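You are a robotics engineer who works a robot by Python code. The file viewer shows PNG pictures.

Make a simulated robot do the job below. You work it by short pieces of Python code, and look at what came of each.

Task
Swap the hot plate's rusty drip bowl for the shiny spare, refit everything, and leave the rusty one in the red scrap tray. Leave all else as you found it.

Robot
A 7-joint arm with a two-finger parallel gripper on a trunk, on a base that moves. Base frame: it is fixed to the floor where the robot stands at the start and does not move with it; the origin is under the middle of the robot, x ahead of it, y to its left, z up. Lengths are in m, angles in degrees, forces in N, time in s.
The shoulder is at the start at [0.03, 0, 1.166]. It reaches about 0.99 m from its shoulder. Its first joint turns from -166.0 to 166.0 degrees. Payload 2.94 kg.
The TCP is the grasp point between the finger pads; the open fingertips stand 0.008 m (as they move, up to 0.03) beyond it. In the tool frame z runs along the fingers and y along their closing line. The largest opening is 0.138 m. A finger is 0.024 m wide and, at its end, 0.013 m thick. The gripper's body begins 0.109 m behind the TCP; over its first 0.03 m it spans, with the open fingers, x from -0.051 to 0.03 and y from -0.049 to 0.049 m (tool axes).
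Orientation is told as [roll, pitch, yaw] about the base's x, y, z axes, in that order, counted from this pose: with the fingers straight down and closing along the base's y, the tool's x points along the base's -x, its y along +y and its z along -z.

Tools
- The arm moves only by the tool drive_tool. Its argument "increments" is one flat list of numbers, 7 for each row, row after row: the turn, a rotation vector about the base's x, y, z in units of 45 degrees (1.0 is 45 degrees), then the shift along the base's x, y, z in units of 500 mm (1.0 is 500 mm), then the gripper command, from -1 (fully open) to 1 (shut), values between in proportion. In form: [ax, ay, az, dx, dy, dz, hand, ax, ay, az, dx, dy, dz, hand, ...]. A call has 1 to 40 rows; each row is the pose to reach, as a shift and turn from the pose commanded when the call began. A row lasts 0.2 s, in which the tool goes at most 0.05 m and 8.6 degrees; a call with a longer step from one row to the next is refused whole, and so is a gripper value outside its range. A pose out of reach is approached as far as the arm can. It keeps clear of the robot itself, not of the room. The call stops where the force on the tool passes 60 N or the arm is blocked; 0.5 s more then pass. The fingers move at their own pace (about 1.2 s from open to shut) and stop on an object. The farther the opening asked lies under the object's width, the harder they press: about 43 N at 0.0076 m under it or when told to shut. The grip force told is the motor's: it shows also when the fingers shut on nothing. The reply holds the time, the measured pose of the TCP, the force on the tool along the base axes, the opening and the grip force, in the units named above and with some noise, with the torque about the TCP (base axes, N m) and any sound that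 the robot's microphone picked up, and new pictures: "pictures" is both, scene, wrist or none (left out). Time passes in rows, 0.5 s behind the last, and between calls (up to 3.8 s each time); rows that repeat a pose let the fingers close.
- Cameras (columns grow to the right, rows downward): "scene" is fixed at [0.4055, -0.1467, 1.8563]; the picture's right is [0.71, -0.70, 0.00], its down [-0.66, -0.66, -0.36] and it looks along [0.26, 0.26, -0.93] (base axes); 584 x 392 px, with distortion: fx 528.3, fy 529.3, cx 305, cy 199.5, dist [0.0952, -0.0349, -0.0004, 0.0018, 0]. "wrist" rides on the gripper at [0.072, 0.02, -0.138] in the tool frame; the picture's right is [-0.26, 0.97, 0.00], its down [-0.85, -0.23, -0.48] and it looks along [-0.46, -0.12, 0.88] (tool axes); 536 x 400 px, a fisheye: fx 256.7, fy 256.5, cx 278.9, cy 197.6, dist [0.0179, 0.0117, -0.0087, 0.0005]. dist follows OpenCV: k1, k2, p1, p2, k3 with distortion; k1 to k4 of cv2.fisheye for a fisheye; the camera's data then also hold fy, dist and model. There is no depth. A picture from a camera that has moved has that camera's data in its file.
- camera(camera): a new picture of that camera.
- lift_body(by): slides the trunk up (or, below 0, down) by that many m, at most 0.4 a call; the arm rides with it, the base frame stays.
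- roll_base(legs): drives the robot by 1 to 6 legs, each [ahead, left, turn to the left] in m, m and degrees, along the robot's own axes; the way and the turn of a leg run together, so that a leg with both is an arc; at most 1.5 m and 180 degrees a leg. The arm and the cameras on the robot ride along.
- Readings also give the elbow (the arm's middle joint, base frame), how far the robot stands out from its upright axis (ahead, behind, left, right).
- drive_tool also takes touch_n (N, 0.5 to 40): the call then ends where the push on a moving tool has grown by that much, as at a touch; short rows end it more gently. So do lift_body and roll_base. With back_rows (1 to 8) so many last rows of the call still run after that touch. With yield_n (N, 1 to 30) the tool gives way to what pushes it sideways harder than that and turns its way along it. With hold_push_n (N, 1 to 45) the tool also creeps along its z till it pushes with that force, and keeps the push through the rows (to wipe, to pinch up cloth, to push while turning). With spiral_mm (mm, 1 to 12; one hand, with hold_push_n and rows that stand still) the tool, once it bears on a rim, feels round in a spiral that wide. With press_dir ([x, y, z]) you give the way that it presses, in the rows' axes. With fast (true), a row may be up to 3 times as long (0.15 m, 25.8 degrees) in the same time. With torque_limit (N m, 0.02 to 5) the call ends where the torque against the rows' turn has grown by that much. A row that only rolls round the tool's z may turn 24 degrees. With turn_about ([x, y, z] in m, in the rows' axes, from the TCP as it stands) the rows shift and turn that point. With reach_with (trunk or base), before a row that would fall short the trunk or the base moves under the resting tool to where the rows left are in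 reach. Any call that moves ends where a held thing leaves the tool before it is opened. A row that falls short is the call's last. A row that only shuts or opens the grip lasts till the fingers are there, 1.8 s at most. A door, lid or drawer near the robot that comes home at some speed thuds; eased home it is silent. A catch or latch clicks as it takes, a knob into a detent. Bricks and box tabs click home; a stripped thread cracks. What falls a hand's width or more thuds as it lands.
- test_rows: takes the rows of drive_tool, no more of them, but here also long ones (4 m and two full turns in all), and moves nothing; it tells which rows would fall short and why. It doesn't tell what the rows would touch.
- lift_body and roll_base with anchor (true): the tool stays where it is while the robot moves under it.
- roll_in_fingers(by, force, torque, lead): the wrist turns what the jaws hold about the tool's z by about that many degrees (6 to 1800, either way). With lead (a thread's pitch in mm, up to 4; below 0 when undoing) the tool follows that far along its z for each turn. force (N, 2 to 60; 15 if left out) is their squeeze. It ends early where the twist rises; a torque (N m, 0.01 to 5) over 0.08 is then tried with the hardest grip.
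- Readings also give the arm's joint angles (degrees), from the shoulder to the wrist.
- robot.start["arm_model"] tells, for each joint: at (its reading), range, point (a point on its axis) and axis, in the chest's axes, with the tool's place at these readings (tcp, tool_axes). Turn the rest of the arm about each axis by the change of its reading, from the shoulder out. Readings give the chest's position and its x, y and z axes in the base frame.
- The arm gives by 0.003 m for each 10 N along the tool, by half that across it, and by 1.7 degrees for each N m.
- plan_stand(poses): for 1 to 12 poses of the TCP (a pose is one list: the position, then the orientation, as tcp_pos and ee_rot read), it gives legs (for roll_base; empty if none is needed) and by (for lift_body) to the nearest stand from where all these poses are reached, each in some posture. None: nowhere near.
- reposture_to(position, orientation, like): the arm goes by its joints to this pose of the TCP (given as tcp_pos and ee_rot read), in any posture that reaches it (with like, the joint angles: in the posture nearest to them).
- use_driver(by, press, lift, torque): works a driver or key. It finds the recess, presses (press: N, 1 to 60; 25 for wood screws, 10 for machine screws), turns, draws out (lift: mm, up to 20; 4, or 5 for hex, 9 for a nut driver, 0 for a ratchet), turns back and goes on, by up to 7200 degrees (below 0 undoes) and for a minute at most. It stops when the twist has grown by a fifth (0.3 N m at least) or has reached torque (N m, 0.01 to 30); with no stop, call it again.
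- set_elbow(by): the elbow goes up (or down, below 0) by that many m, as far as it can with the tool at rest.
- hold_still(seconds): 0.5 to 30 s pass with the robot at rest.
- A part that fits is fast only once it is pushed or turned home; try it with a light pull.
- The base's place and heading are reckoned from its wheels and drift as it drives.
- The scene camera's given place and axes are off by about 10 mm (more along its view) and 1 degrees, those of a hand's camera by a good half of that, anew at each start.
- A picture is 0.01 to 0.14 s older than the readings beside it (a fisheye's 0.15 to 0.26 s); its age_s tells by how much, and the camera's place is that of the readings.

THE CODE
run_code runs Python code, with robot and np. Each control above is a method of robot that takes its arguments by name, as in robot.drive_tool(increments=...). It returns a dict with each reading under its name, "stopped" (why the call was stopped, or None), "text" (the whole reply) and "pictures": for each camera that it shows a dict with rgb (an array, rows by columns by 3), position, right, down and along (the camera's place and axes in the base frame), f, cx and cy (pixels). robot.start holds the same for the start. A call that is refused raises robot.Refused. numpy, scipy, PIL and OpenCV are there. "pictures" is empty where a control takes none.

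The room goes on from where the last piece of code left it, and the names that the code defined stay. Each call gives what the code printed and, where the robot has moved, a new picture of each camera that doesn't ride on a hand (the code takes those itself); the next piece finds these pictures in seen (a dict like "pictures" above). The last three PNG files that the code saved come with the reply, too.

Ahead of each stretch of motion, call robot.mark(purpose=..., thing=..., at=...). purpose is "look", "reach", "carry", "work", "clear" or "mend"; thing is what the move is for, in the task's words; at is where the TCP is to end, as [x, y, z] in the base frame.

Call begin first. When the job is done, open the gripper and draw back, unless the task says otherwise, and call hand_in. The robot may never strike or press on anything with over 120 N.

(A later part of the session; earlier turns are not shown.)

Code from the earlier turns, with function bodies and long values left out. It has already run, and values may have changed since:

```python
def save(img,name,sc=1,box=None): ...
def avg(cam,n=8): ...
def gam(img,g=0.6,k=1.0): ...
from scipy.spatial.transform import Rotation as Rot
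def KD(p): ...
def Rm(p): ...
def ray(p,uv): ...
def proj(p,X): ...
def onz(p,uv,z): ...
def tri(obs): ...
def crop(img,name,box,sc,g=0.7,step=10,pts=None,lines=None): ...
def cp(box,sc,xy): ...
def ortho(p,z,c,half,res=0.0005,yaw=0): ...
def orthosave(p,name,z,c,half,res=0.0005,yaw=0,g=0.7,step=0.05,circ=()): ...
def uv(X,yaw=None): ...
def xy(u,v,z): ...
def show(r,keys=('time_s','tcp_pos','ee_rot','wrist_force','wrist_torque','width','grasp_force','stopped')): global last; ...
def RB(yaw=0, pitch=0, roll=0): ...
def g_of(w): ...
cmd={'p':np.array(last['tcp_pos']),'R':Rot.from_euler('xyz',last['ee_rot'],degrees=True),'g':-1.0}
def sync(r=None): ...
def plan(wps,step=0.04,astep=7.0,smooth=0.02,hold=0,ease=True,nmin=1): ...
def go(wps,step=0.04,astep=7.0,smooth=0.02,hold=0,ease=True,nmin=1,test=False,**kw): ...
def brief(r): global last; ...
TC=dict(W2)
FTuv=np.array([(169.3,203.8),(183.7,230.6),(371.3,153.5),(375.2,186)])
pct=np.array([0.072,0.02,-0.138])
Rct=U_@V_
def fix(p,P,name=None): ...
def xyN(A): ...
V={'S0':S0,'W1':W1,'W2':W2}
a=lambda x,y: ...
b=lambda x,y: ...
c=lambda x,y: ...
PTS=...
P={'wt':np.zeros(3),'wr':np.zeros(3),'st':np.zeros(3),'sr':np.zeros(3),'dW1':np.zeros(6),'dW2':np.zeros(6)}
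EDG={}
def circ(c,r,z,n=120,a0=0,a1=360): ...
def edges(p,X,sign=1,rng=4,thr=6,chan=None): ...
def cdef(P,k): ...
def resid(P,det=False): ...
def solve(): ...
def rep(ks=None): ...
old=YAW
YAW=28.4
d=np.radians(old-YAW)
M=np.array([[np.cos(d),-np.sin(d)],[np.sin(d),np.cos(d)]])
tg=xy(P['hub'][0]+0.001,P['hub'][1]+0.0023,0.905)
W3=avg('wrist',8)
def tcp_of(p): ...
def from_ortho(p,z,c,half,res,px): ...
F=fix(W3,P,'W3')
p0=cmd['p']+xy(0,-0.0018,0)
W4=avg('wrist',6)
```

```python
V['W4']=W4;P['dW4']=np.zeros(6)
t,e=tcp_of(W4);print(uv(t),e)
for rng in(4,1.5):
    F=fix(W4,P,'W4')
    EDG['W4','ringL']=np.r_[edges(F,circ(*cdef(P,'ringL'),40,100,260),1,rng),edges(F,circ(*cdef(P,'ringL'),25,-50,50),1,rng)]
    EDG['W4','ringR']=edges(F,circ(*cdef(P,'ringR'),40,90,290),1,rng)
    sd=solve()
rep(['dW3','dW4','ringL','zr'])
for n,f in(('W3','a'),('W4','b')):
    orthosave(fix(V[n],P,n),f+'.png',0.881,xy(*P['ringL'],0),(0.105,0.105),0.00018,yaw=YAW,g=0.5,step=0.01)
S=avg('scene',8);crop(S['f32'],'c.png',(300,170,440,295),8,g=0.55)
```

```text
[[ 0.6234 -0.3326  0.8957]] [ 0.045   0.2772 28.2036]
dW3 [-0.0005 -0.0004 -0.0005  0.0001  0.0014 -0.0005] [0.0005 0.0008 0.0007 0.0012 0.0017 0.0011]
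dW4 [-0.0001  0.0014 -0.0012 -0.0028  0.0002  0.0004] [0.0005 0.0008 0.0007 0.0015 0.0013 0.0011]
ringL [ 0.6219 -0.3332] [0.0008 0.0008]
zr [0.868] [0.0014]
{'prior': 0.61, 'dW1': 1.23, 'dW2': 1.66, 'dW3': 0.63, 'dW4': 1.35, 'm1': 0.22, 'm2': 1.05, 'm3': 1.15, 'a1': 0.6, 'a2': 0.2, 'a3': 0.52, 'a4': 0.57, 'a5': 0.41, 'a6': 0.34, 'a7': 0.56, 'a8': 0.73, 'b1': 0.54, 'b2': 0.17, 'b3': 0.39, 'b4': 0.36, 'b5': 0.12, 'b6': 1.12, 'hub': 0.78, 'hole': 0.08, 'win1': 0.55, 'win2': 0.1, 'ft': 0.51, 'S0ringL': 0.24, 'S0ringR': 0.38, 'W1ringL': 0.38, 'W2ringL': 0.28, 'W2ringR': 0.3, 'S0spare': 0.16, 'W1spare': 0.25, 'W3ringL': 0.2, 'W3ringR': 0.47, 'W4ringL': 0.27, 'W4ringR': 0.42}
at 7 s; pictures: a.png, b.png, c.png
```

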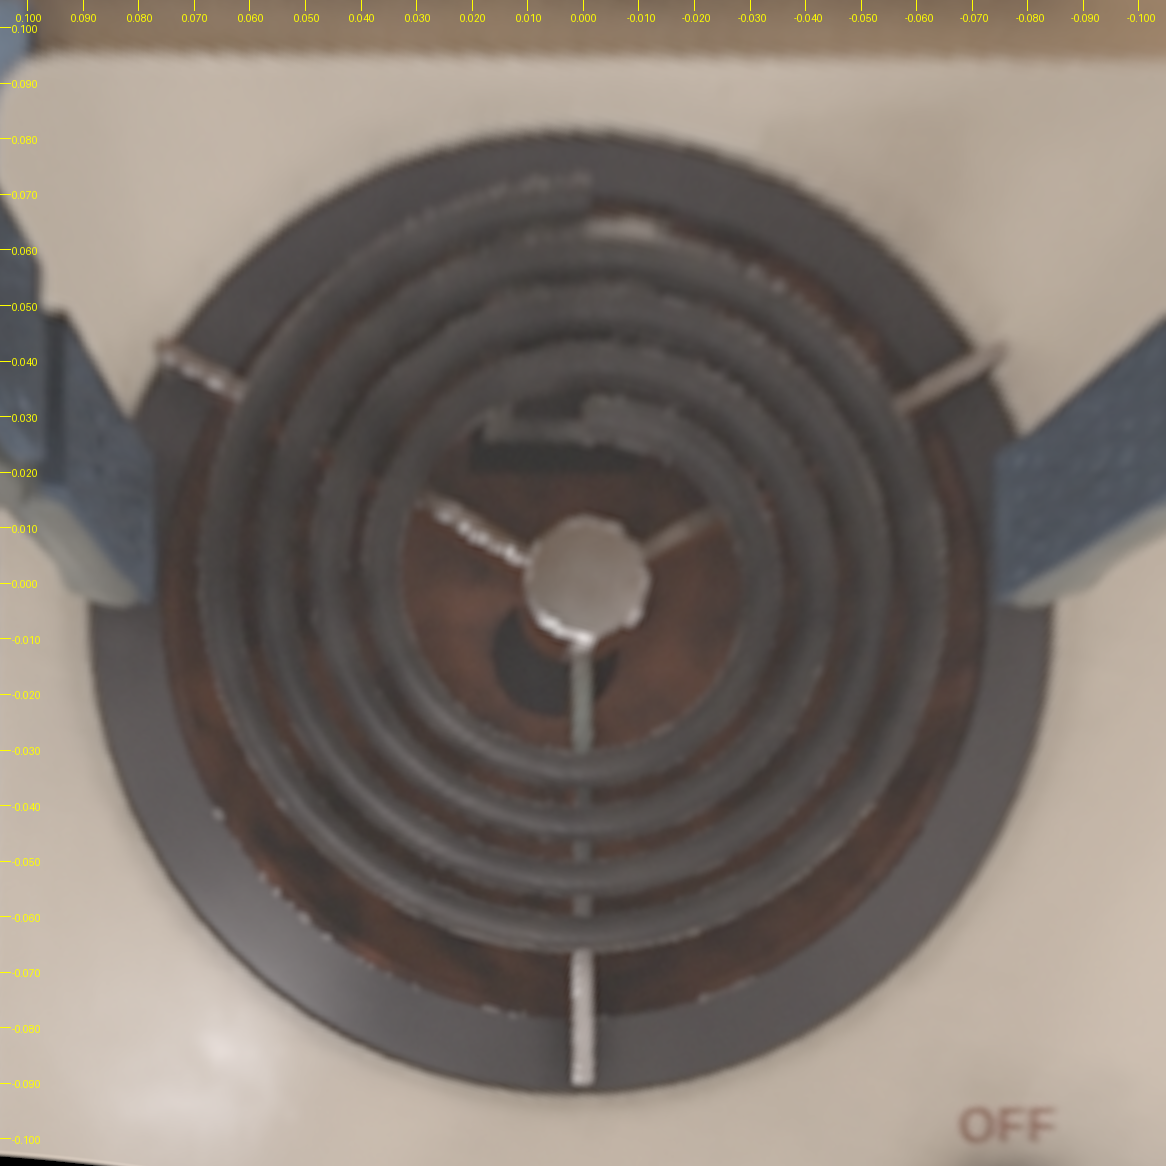

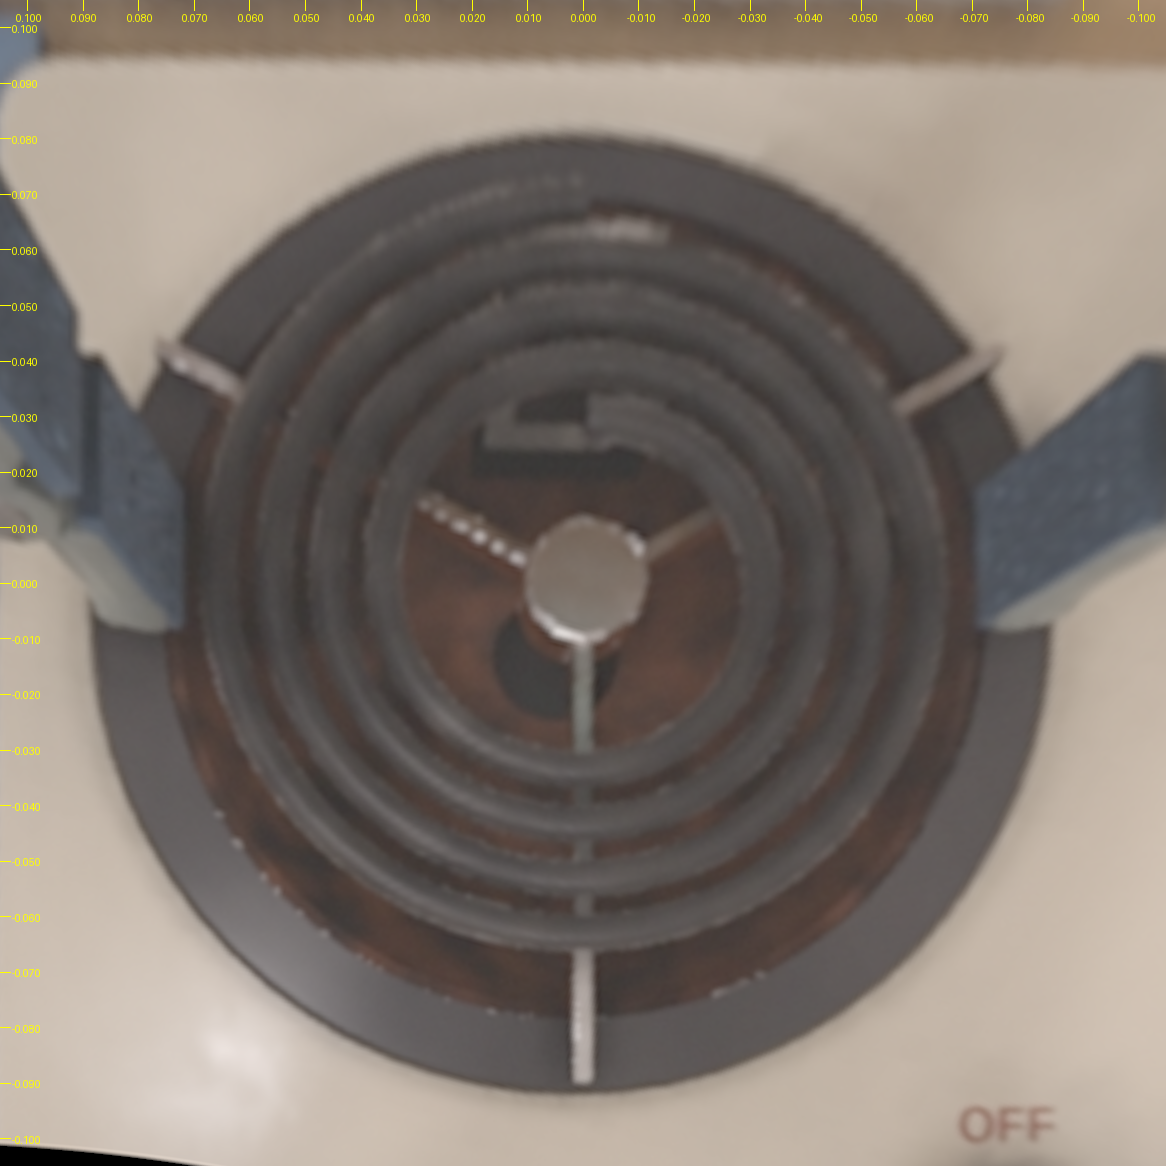

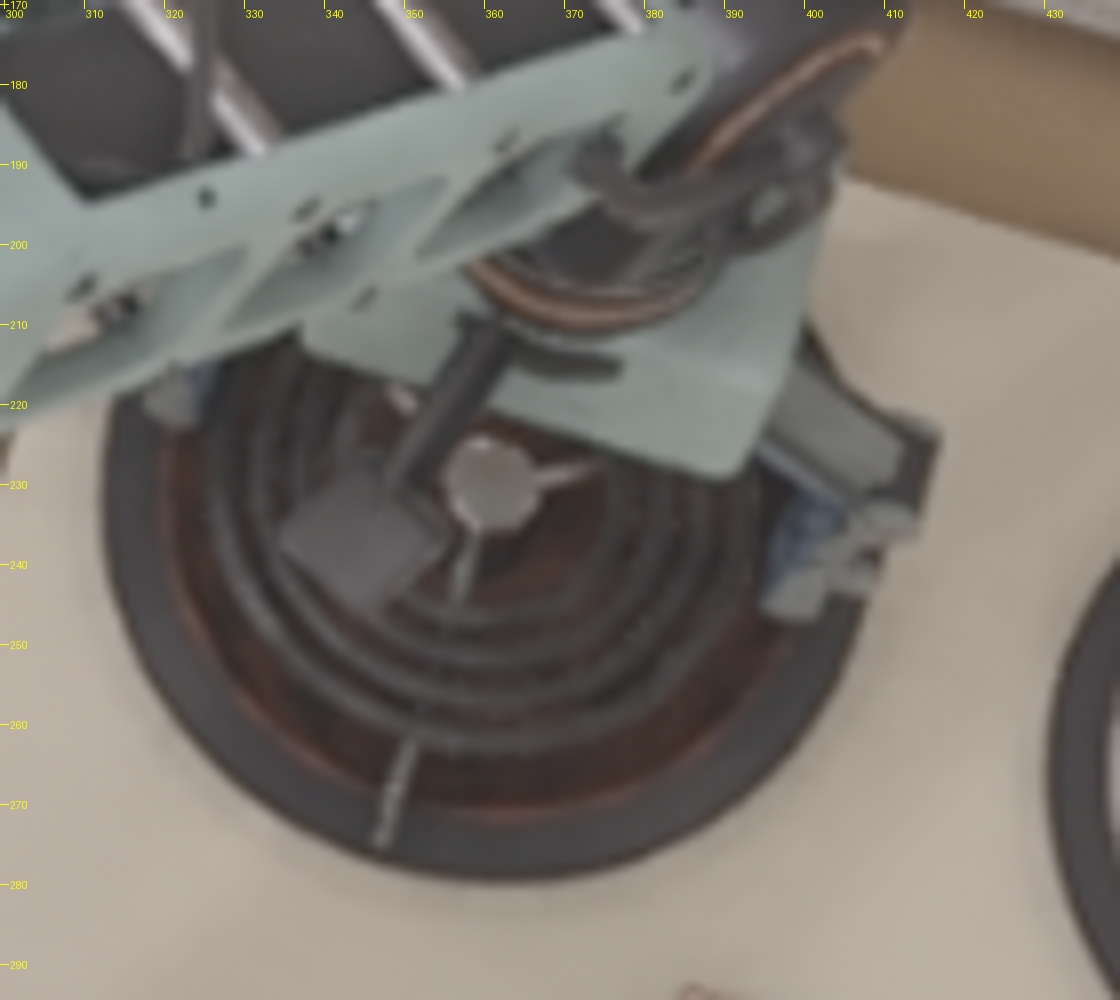

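```python
cmd['p']=np.array([p0[0],p0[1],0.8957]);cmd['R']=Rot.from_euler('xyz',[0,0,28.4],degrees=True)
def go(wps,step=0.04,astep=7.0,smooth=0.02,hold=0,ease=True,nmin=1,test=False,**kw):
    rows,end=plan(wps,step,astep,smooth,hold,ease,nmin)
    if test: print(len(rows),robot.test_rows(increments=rows.ravel().tolist())['text']);return
    r=robot.drive_tool(increments=rows.ravel().tolist(),**kw); brief(r)
    if r['stopped']:
        A=np.r_[np.zeros((1,6)),rows[:,:6]];t=np.linspace(0,len(A)-1,2000);D=np.stack([np.interp(t,np.arange(len(A)),A[:,k]) for k in range(6)],1)
        Q=cmd['p']+D[:,3:]*0.5;i=np.argmin(np.linalg.norm(Q-np.array(r['tcp_pos']),axis=1))
        end=(Q[i],Rot.from_rotvec(np.radians(D[i,:3]*45))*cmd['R'],end[2])
    cmd['p'],cmd['R'],cmd['g']=end
    print('    cmd',uv(cmd['p'])[0])
    return r
r=go([(cmd['p']+[0,0,-0.0025],)],step=0.001,ease=False,hold=3)
```

```text
t 8.2 uvz [ 0.6218 -0.3318  0.8945] rot [-0.1, 0.2, 28.3] F(uvz) [ 0.  -2.6  0.9] T [-0.1   0.01  0.03] w 0.138 gf 0.1
    mean force: [1.24, -1.73, 0.42] | joint angles: [33.7, 53.6, -0.6, 74.0, 0.5, 52.5, -36.2] | joints allow a turn about the tool's z of: [240.0, -160.0] | heard: snap
    cmd [ 0.6225 -0.3317  0.8932]
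at 8 s; pictures: scene
```

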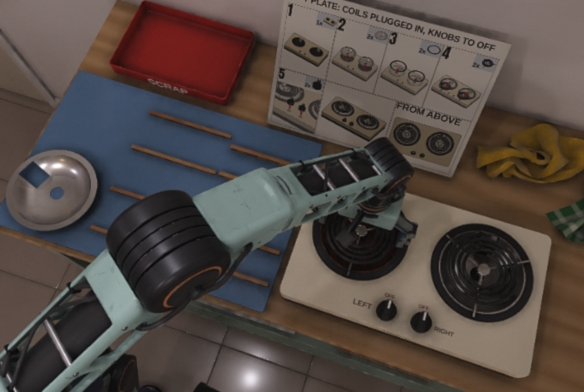

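```python
p1=cmd['p']+xy(0,-0.0011,0)
r=go([(p1+[0,0,-0.001],),([p1[0],p1[1],0.8845],)],step=0.0018,smooth=0,ease=False,touch_n=4)
W5=avg('wrist',6)
orthosave(fix(W5,P),'a.png',0.881,xy(*P['ringL'],0),(0.105,0.105),0.0002,yaw=YAW,g=0.5,step=0.01)
```

```text
t 9.5 uvz [ 0.6227 -0.3313  0.8927] rot [-0.2, 0.3, 28.3] F(uvz) [ 0.4 -0.2 -0.3] T [-0.01  0.02 -0.01] w 0.138 gf 0.1
    joint angles: [33.6, 53.7, -0.7, 74.0, 0.4, 52.3, -36.1] | joints allow a turn about the tool's z of: [240.0, -160.0] | heard: pop | stopped in row 4: the force on the tool changed by as much as was asked; the commanded pose now lies on the row's line, as far along as the tool got
    cmd [ 0.6225 -0.3318  0.8932]
at 10 s; pictures: scene, a.png
```

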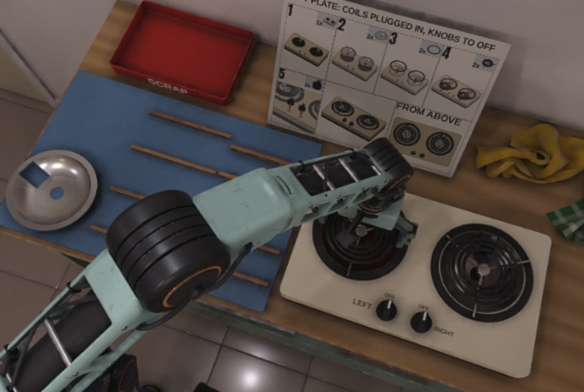

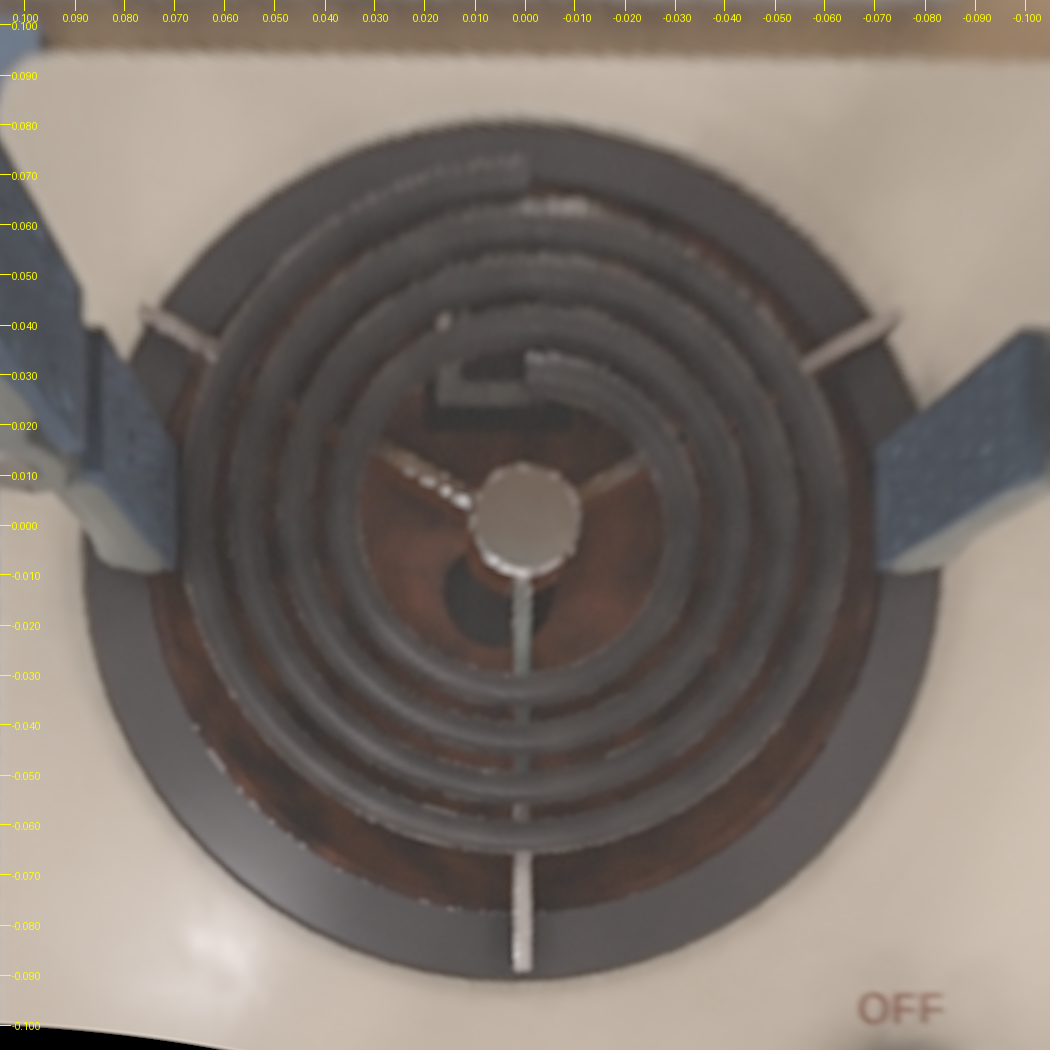

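```python
def addview(n,p,segs=((100,260),(-50,50)),R=True):
    global sd
    V[n]=p;P['d'+n]=np.zeros(6)
    for rng in(4,1.5):
        F=fix(p,P,n)
        if segs: EDG[n,'ringL']=np.concatenate([edges(F,circ(*cdef(P,'ringL'),int((b-a)/4),a,b),1,rng) for a,b in segs])
        if R: EDG[n,'ringR']=edges(F,circ(*cdef(P,'ringR'),40,90,290),1,rng)
        sd=solve()
addview('W5',W5)
for n in('W3','W4','W5'):
    t,e=tcp_of(V[n]);d=P['d'+n];print(n,uv(t+d[:3]+np.cross(d[3:],t-V[n]['position']))[0]-np.r_[P['ringL'],0])
import matplotlib;matplotlib.use('Agg');import matplotlib.pyplot as plt
fig,ax=plt.subplots(2,1,figsize=(16,10))
for n in('W3','W4','W5','S0'):
    o=ortho(fix(V[n],P,n),0.881,xy(*P['ringL'],0),(0.1,0.1),0.0001,YAW).mean(2);s=0.1-(np.arange(2000)+.5)*1e-4
    ax[0].plot(s,o[980:1020].mean(0),label=n);ax[1].plot(s,o[:,1040:1070].mean(1))
for a_ in ax:a_.set_xticks(np.arange(-0.1,0.1,0.01));a_.grid();a_.set_ylim(0,80)
ax[0].legend();plt.tight_layout();plt.savefig('a.png')
crop(W5['f32'],'b.png',(205,40,345,250),6,g=0.5)
crop(W5['f32'],'c.png',(0,140,140,300),8,g=0.5)
```

```text
W3 [0.0024 0.004  0.9036]
W4 [0.0018 0.0017 0.8942]
W5 [0.0014 0.     0.8918]
Traceback (most recent call last):
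  File "code21", line 13, in <module>
    import matplotlib;matplotlib.use('Agg');import matplotlib.pyplot as plt
    ^^^^^^^^^^^^^^^^^
ModuleNotFoundError: No module named 'matplotlib'
at 10 s; pictures: none, as the robot has not moved
```

```python
strips=[ortho(fix(V[n],P,n),0.881,xy(*P['ringL'],0),(0.016,0.09),0.000125,YAW) for n in('W3','W4','W5','S0')]
save(gam(np.concatenate(strips),0.6,1.8),'a.png')
crop(W5['f32'],'b.png',(205,40,345,250),6,g=0.5)
crop(W5['f32'],'c.png',(0,140,140,300),8,g=0.5)
```

```text
at 10 s; pictures: a.png, b.png, c.png
```

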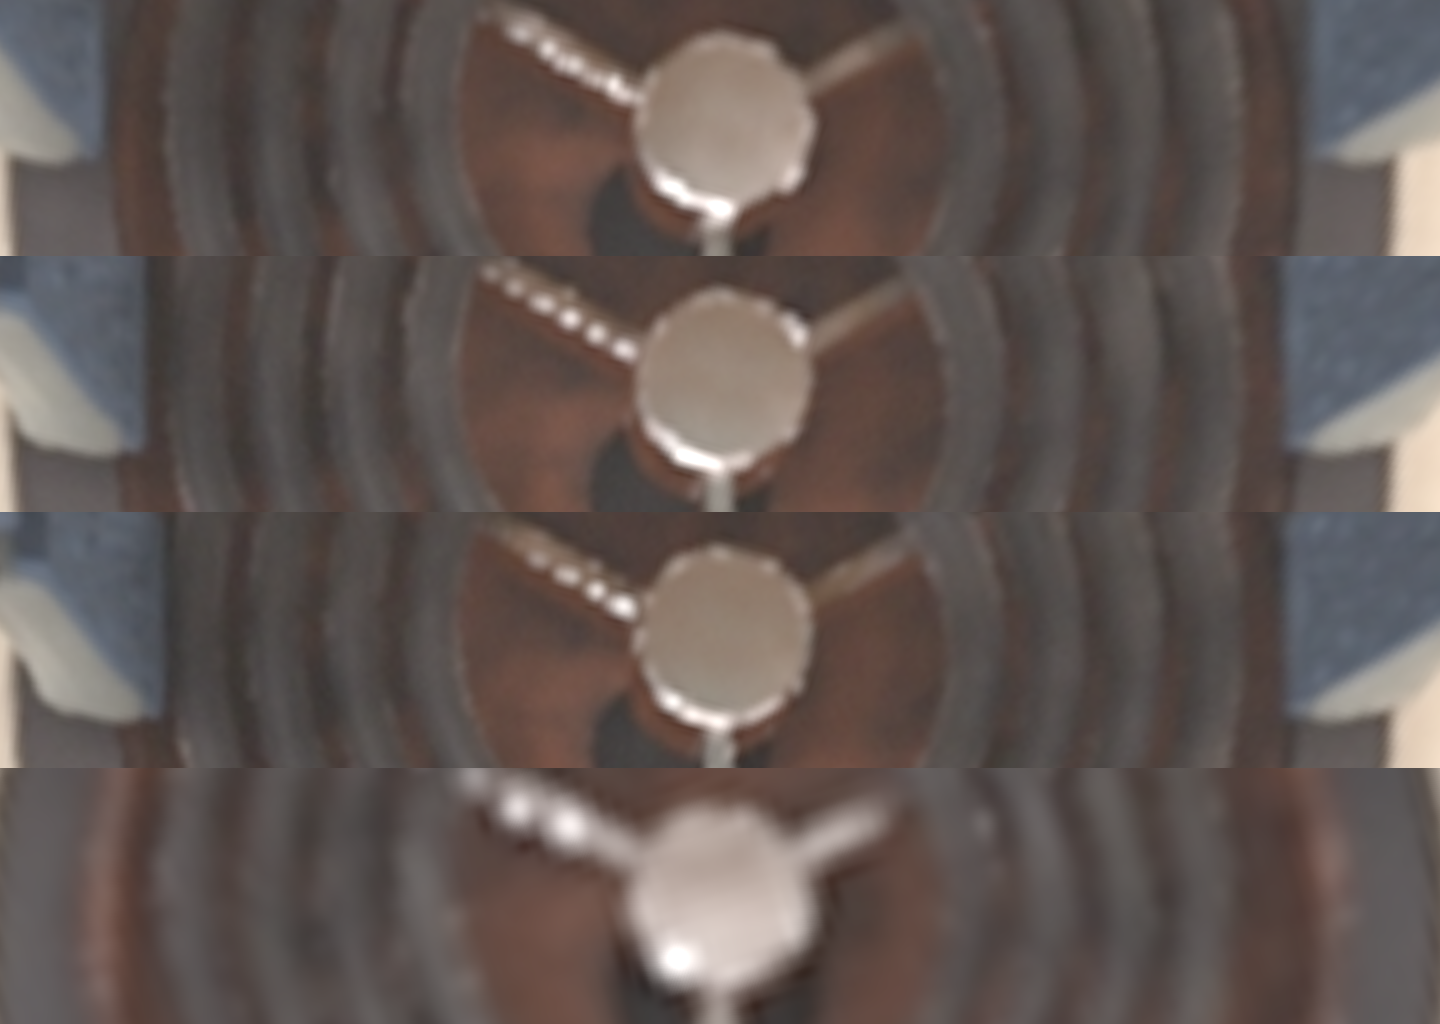

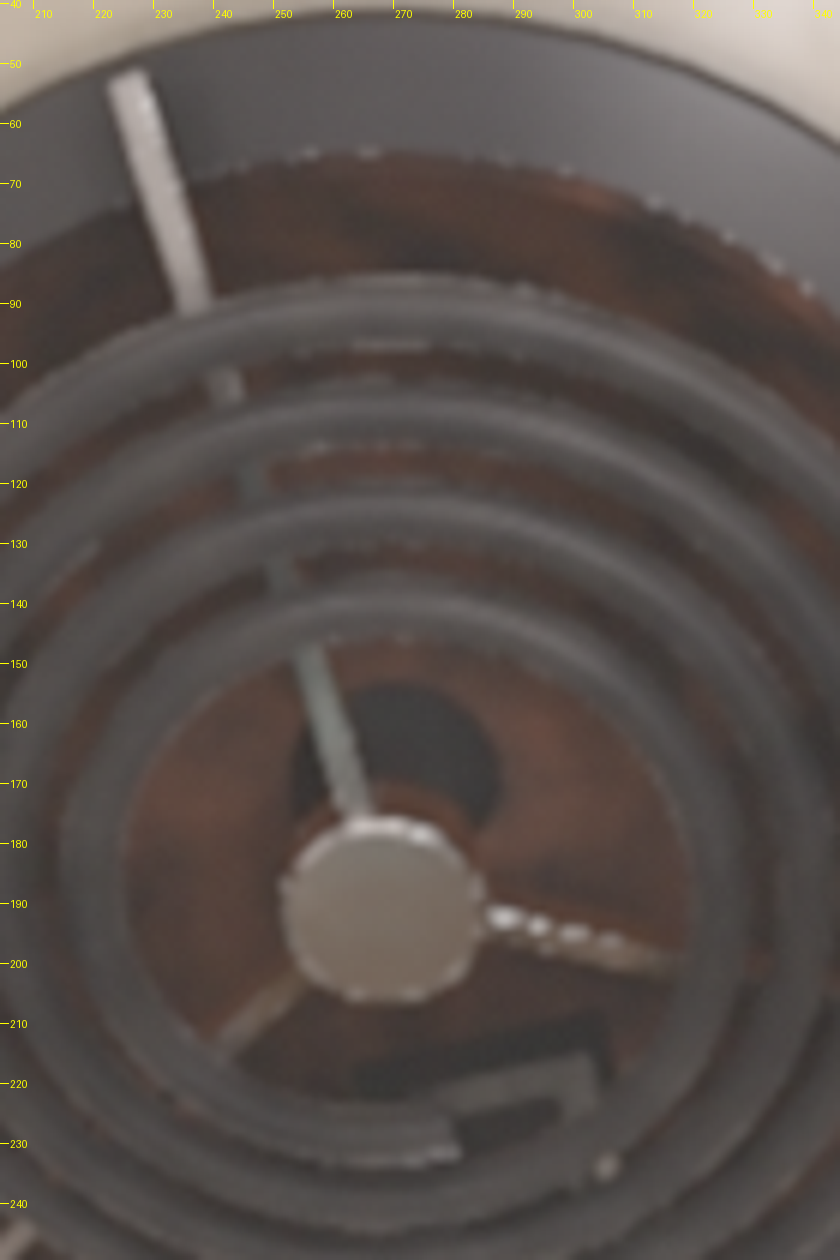

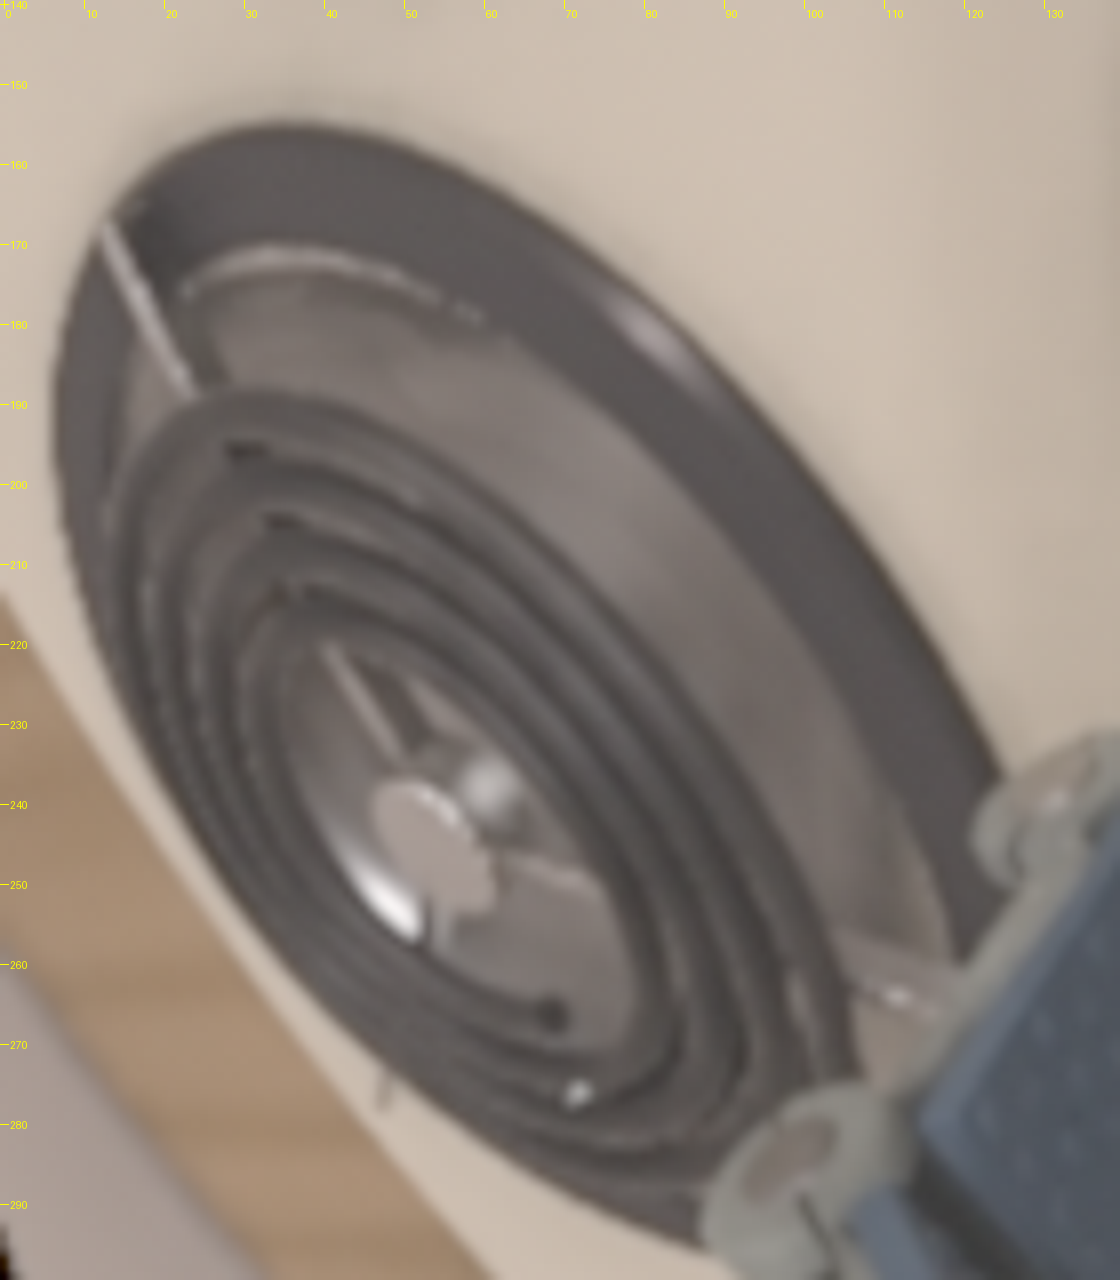

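```python
C=P['ringL'].copy();print(C)
robot.mark(purpose='mend',thing='left coil, by its front support arm',at=xy(C[0]-0.084,C[1],0.902).tolist())
r=go([(cmd['p']+[0,0,0.016],None,-1),(xy(C[0]-0.03,C[1],0.926),None,g_of(0.06)),(xy(C[0]-0.084,C[1],0.922),RB(),g_of(0.02))],step=0.02,smooth=0.006,hold=1)
W6=avg('wrist',6)
save(gam(W6['f32'],0.6),'a.png',2.5)
crop(W6['f32'],'b.png',(215,120,335,230),9,g=0.55,step=5)
```

```text
[ 0.6222 -0.3331]
t 11.4 uvz [ 0.5377 -0.3329  0.9207] rot [-0.2, 0.3, 28.4] F(uvz) [ 0.5  1.  -0.2] T [-0.04 -0.    0.03] w 0.0197 gf 0.0
    joint angles: [38.9, 42.1, -0.7, 91.8, 0.3, 46.1, -41.5] | joints allow a turn about the tool's z of: [250.0, -170.0] | heard: snap
    cmd [ 0.5382 -0.3331  0.922 ]
at 11 s; pictures: scene, a.png, b.png
```

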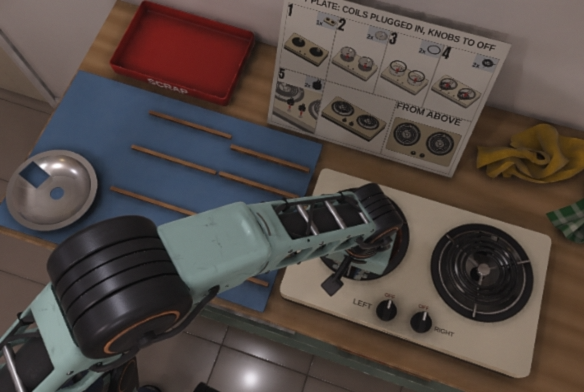

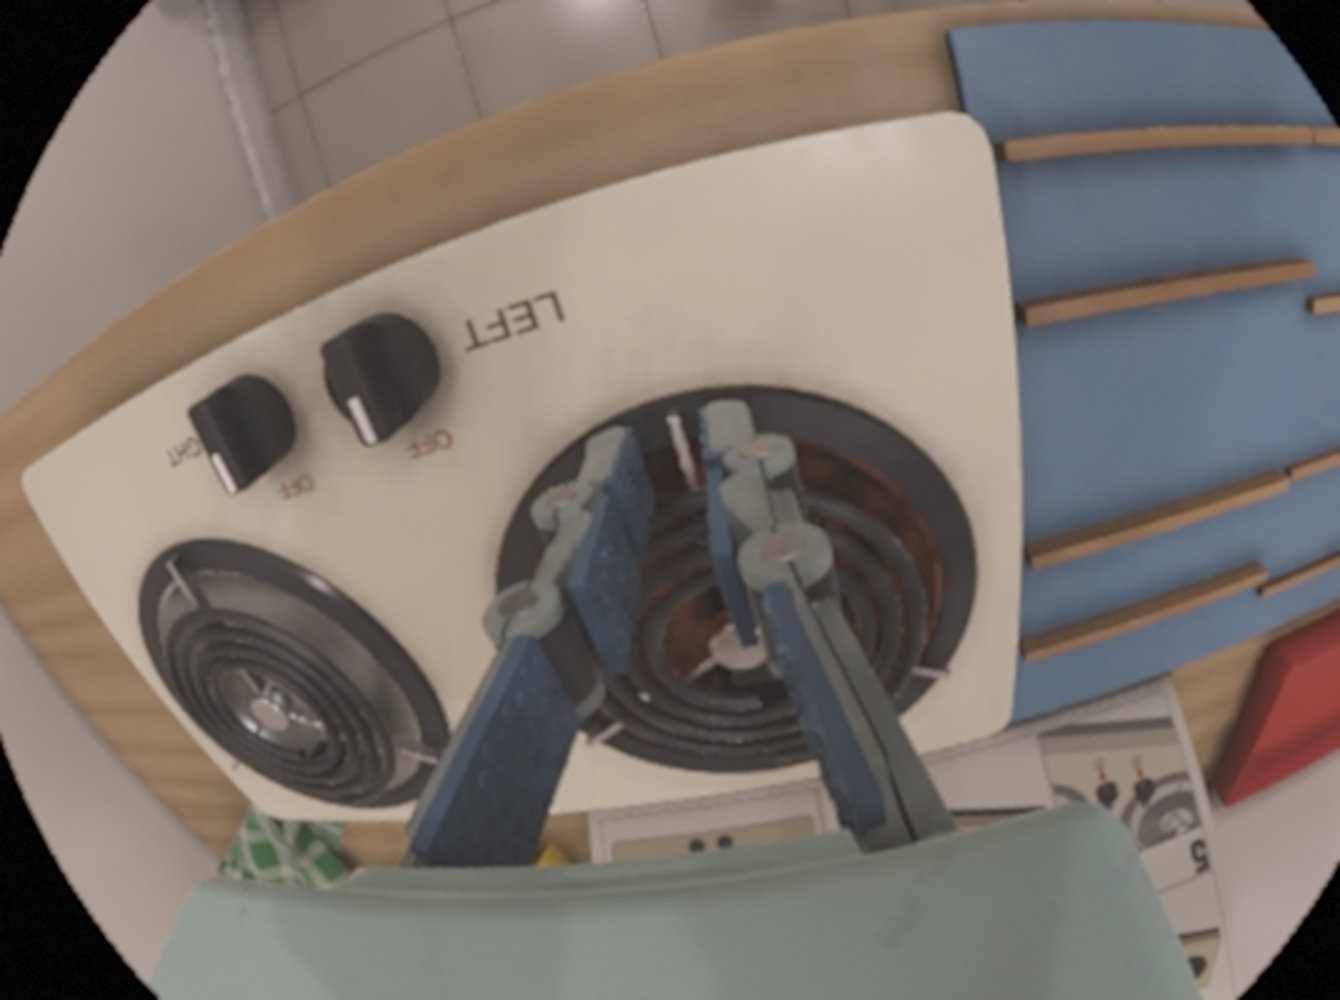

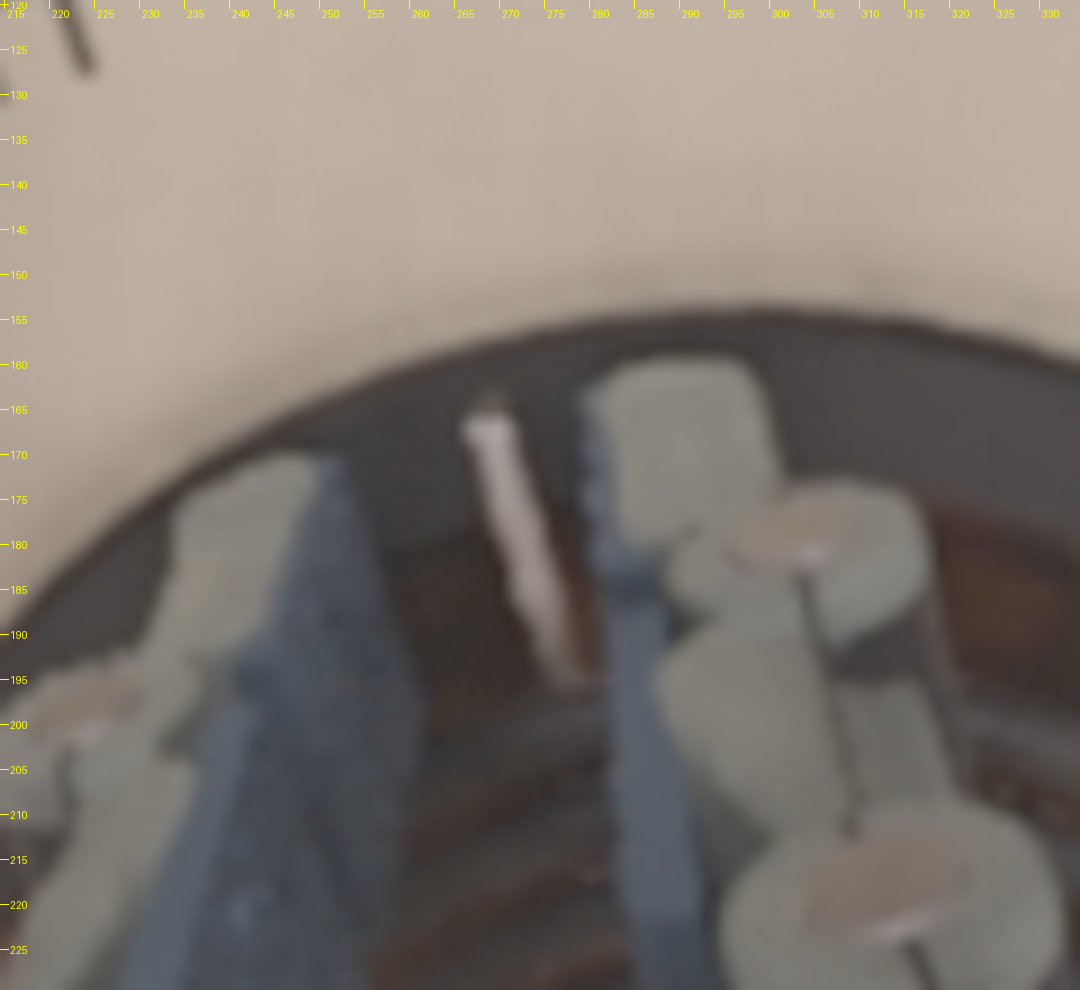

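```python
addview('W6',W6,segs=((65,165),(200,225),(-40,0)))
def TCf():
    T=dict(TC);R=Rct@Rot.from_rotvec(P['wr']).as_matrix().T;T.update(position=pct+P['wt'],right=R[0],down=R[1],along=R[2]);return T
def onx(p,q,x):
    d=ray(p,q);return p['position']+d*((x-p['position'][0])/d[:,0])[:,None]
print(onx(TCf(),[(252.3,169.6),(278.8,162.7)],0.012),onx(TCf(),[(262,198)],-0.012),onx(TCf(),FTuv[[0,2]],0.012))
FX=lambda n:fix(V[n],P,n)
def truetcp(n):
    t,e=tcp_of(V[n]);d=P['d'+n];return uv(t+d[:3]+np.cross(d[3:],t-V[n]['position']))[0]
print(truetcp('W6'),P['ringL'],P['zr'],P['rr'])
X,e=tri([(FX('W6'),(268.7,165.6)),(FX('W5'),(225.3,51.7)),(FX('W2'),(246.5,84.3))]);print('tip',uv(X),e)
X,e=tri([(FX('W6'),cp((0,0),2.5,(948,676))),(FX('W4'),cp((0,0),2.5,(958,541))),(FX('S0'),cp((300,175),8,(234,186)))]);print('Ltip',uv(X),e)
X,e=tri([(FX('W6'),cp((0,0),2.5,(565,321))),(FX('W4'),cp((0,0),2.5,(438,46))),(FX('W2'),cp((0,0),2.5,(528,148)))]);print('letter L',uv(X),e)
orthosave(FX('W6'),'a.png',0.876,xy(C[0]-0.06,C[1],0),(0.05,0.06),0.0001,yaw=YAW,g=0.5,step=0.005)
```

```text
[[ 0.012  -0.0098  0.0294]
 [ 0.012   0.0095  0.0297]] [[-0.012  -0.0098  0.0302]] [[ 0.012  -0.0686  0.0068]
 [ 0.012   0.0688  0.0078]]
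[ 0.5387 -0.3337  0.9196] [ 0.6221 -0.333 ] [0.8676] [0.0943]
tip [[ 0.5314 -0.3334  0.8771]] [3.969111073102051e-05, 0.0001454652560111025, 0.00015168481597087991]
Ltip [[ 0.6679 -0.2547  0.8764]] [0.0004979361780248562, 0.00046784946860519653, 0.000948961161029584]
letter L [[ 0.4965 -0.3583  0.8673]] [0.00026687812154641113, 0.0003406794063191928, 0.0003872322851291077]
at 11 s; pictures: a.png
```

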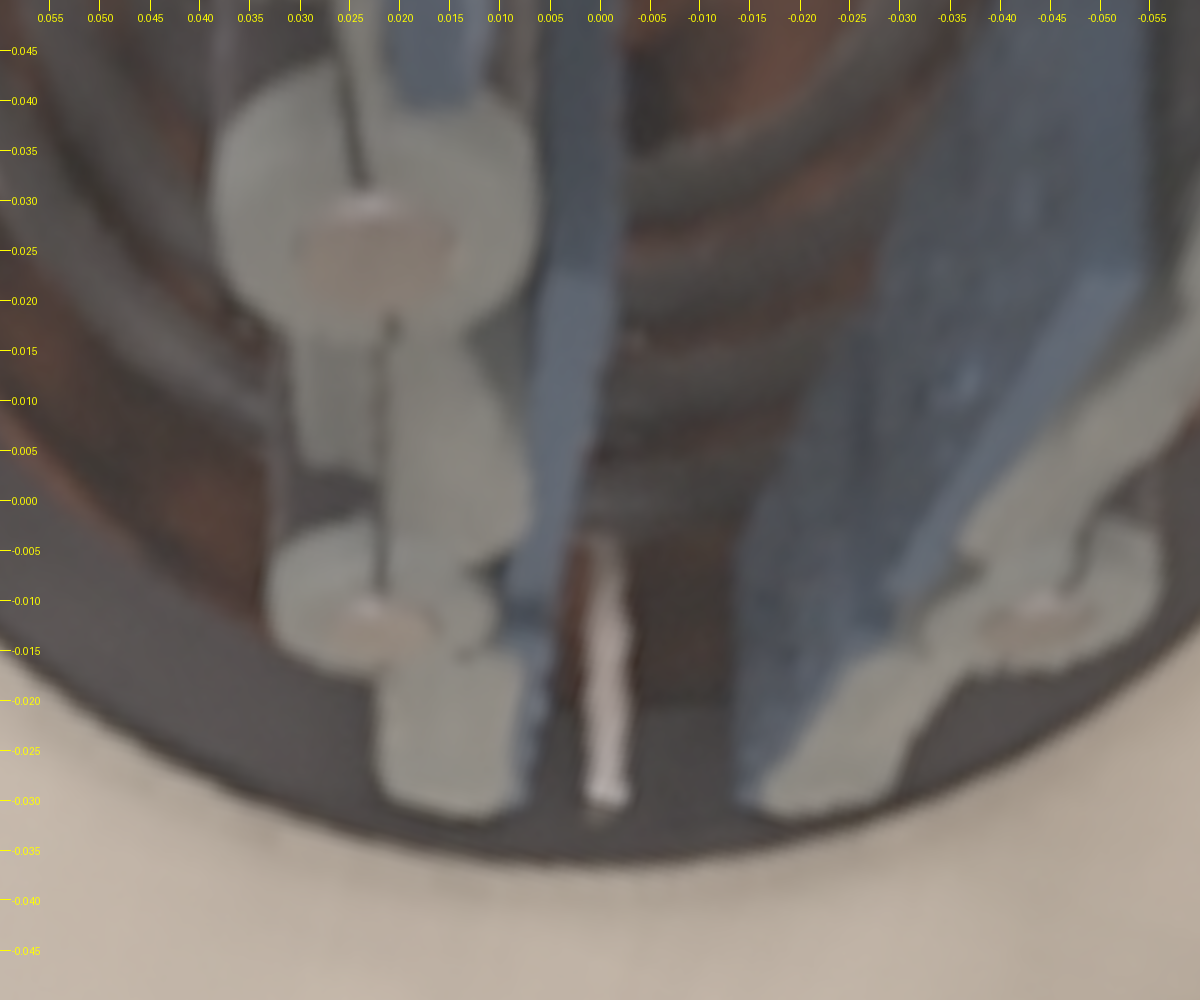

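```python
robot.mark(purpose='reach',thing='left coil, by its front support arm',at=xy(C[0]-0.084,C[1],0.903).tolist())
r=go([(xy(0.5378,-0.3331,0.9005),)],step=0.003,touch_n=2.5)
W7=avg('wrist',6)
crop(W7['f32'],'b.png',(195,110,375,260),6,g=0.55,step=5)
```

```text
t 13.8 uvz [ 0.5375 -0.3321  0.9036] rot [-0.1, 0.4, 28.3] F(uvz) [-1.2 -1.1  0.3] T [ 0.01  0.   -0.02] w 0.0197 gf 0.1
    joint angles: [38.8, 43.8, -0.7, 92.0, 0.3, 44.3, -41.4] | joints allow a turn about the tool's z of: [250.0, -170.0] | stopped in row 9: the force on the tool changed by as much as was asked; the commanded pose now lies on the row's line, as far along as the tool got
    cmd [ 0.5379 -0.3331  0.9036]
at 14 s; pictures: scene, b.png
```

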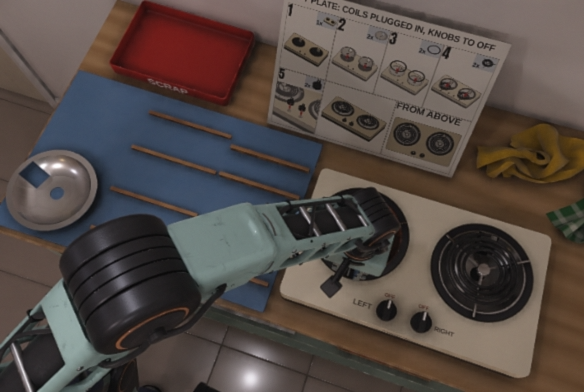

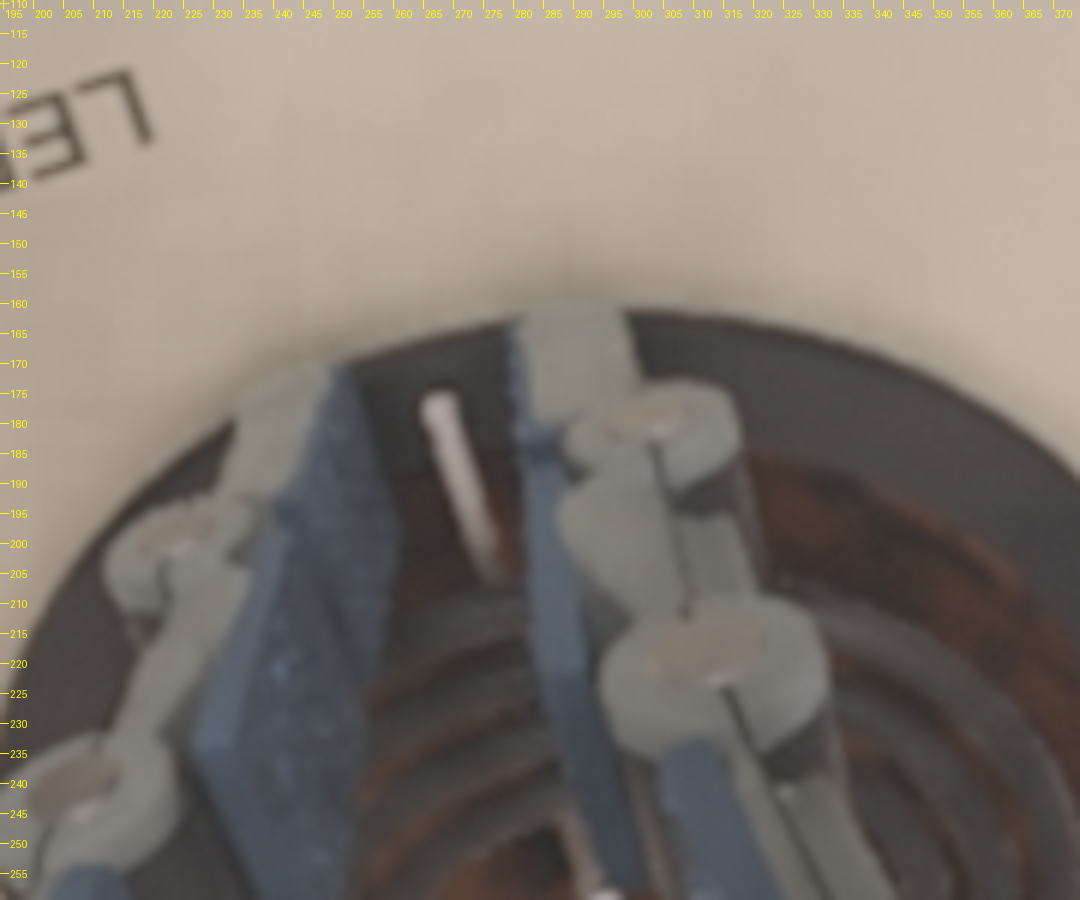

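```python
r=go([(None,None,1.0)],ease=False)
W8=avg('wrist',6);G_coil=cmd['p'].copy()
save(gam(W8['f32'],0.55),'a.png',2.5)
addview('W8',W8,segs=((70,160),(200,225),(-30,0)));print(truetcp('W8'),P['ringL'])
```

```text
t 14.7 uvz [ 0.5375 -0.332   0.9035] rot [-0.1, 0.4, 28.3] F(uvz) [-0.2  0.3  0.2] T [ 0.03 -0.04 -0.01] w 0.0028 gf 39.8
    mean force: [0.27, -0.36, 0.16] | joint angles: [38.8, 43.8, -0.7, 92.0, 0.4, 44.3, -41.4] | joints allow a turn about the tool's z of: [250.0, -170.0]
    cmd [ 0.5379 -0.3331  0.9036]
[ 0.5385 -0.333   0.903 ] [ 0.6222 -0.333 ]
at 15 s; pictures: scene, a.png
```

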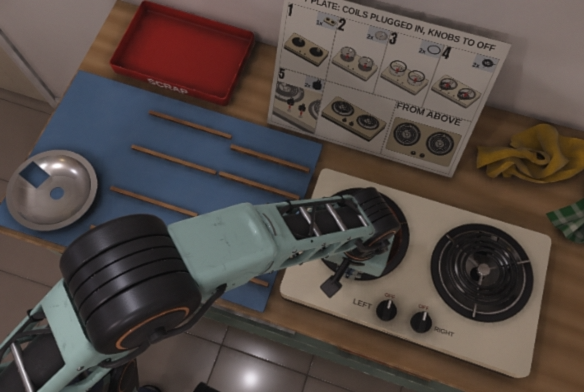

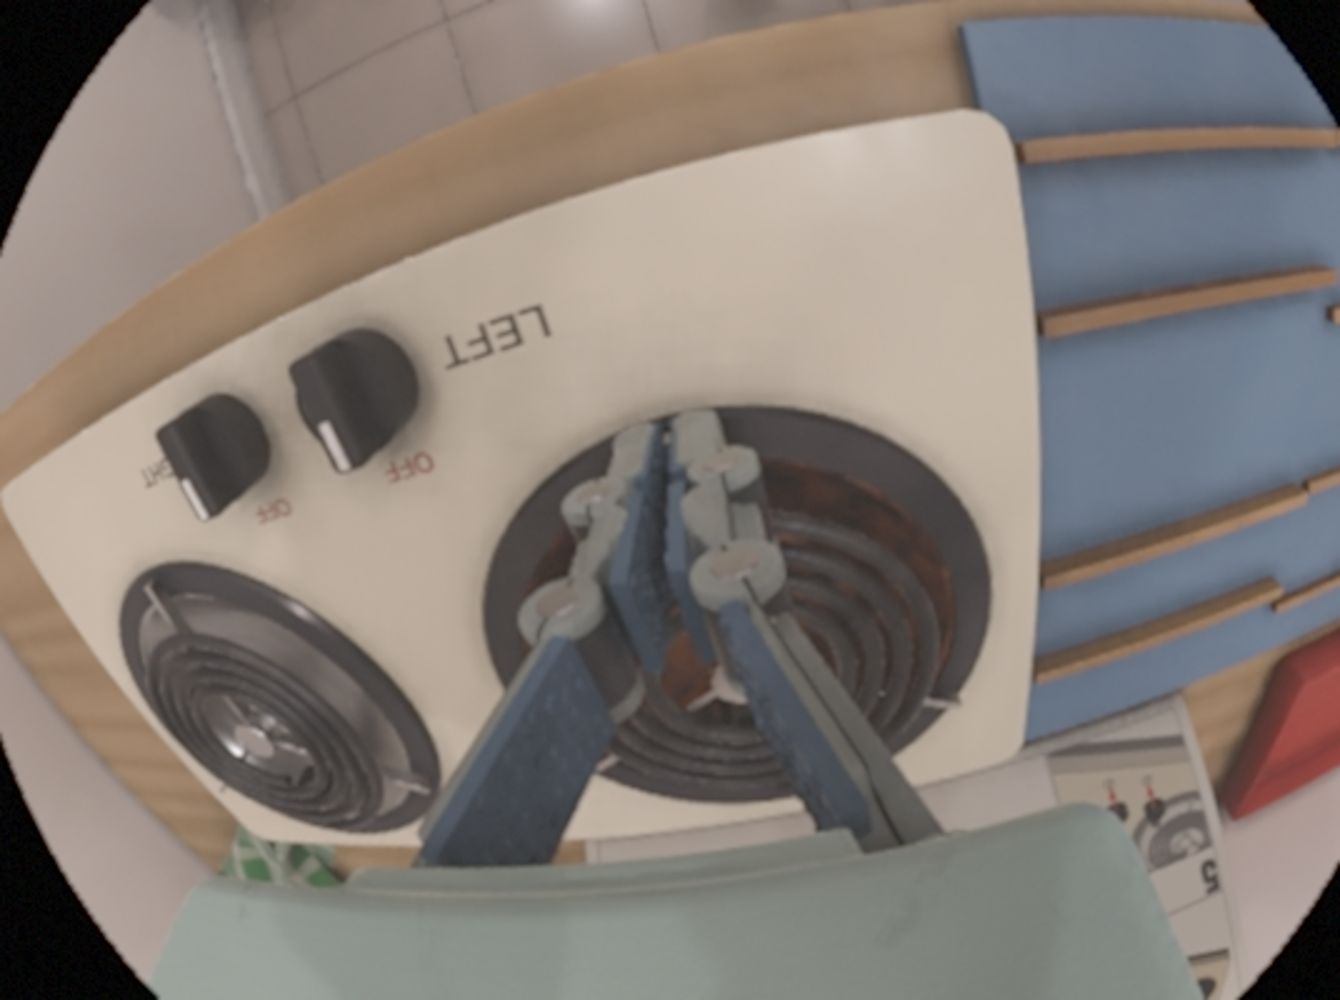

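```python
tg=G_coil+xy(-0.028,0,0.0006)
robot.mark(purpose='work',thing='left coil: unplug it',at=tg.tolist())
r=go([(tg,)],step=0.004,touch_n=28)
W9=avg('wrist',6)
save(gam(W9['f32'],0.55),'a.png',2.5)
S=avg('scene',6);crop(S['f32'],'c.png',(300,170,440,310),7,g=0.55)
crop(W9['f32'],'b.png',(215,200,405,340),7,g=0.5,step=10)
```

```text
t 17.0 uvz [ 0.5087 -0.3323  0.9029] rot [0.0, 0.3, 28.3] F(uvz) [-0.1 -0.5 -0.5] T [ 0.01  0.16 -0.01] w 0.0028 gf 39.3
    joint angles: [41.0, 41.4, -0.7, 96.8, 0.4, 42.1, -43.6] | joints allow a turn about the tool's z of: [260.0, -170.0] | heard: pop
    cmd [ 0.5099 -0.3331  0.9042]
at 17 s; pictures: scene, a.png, c.png, b.png
```

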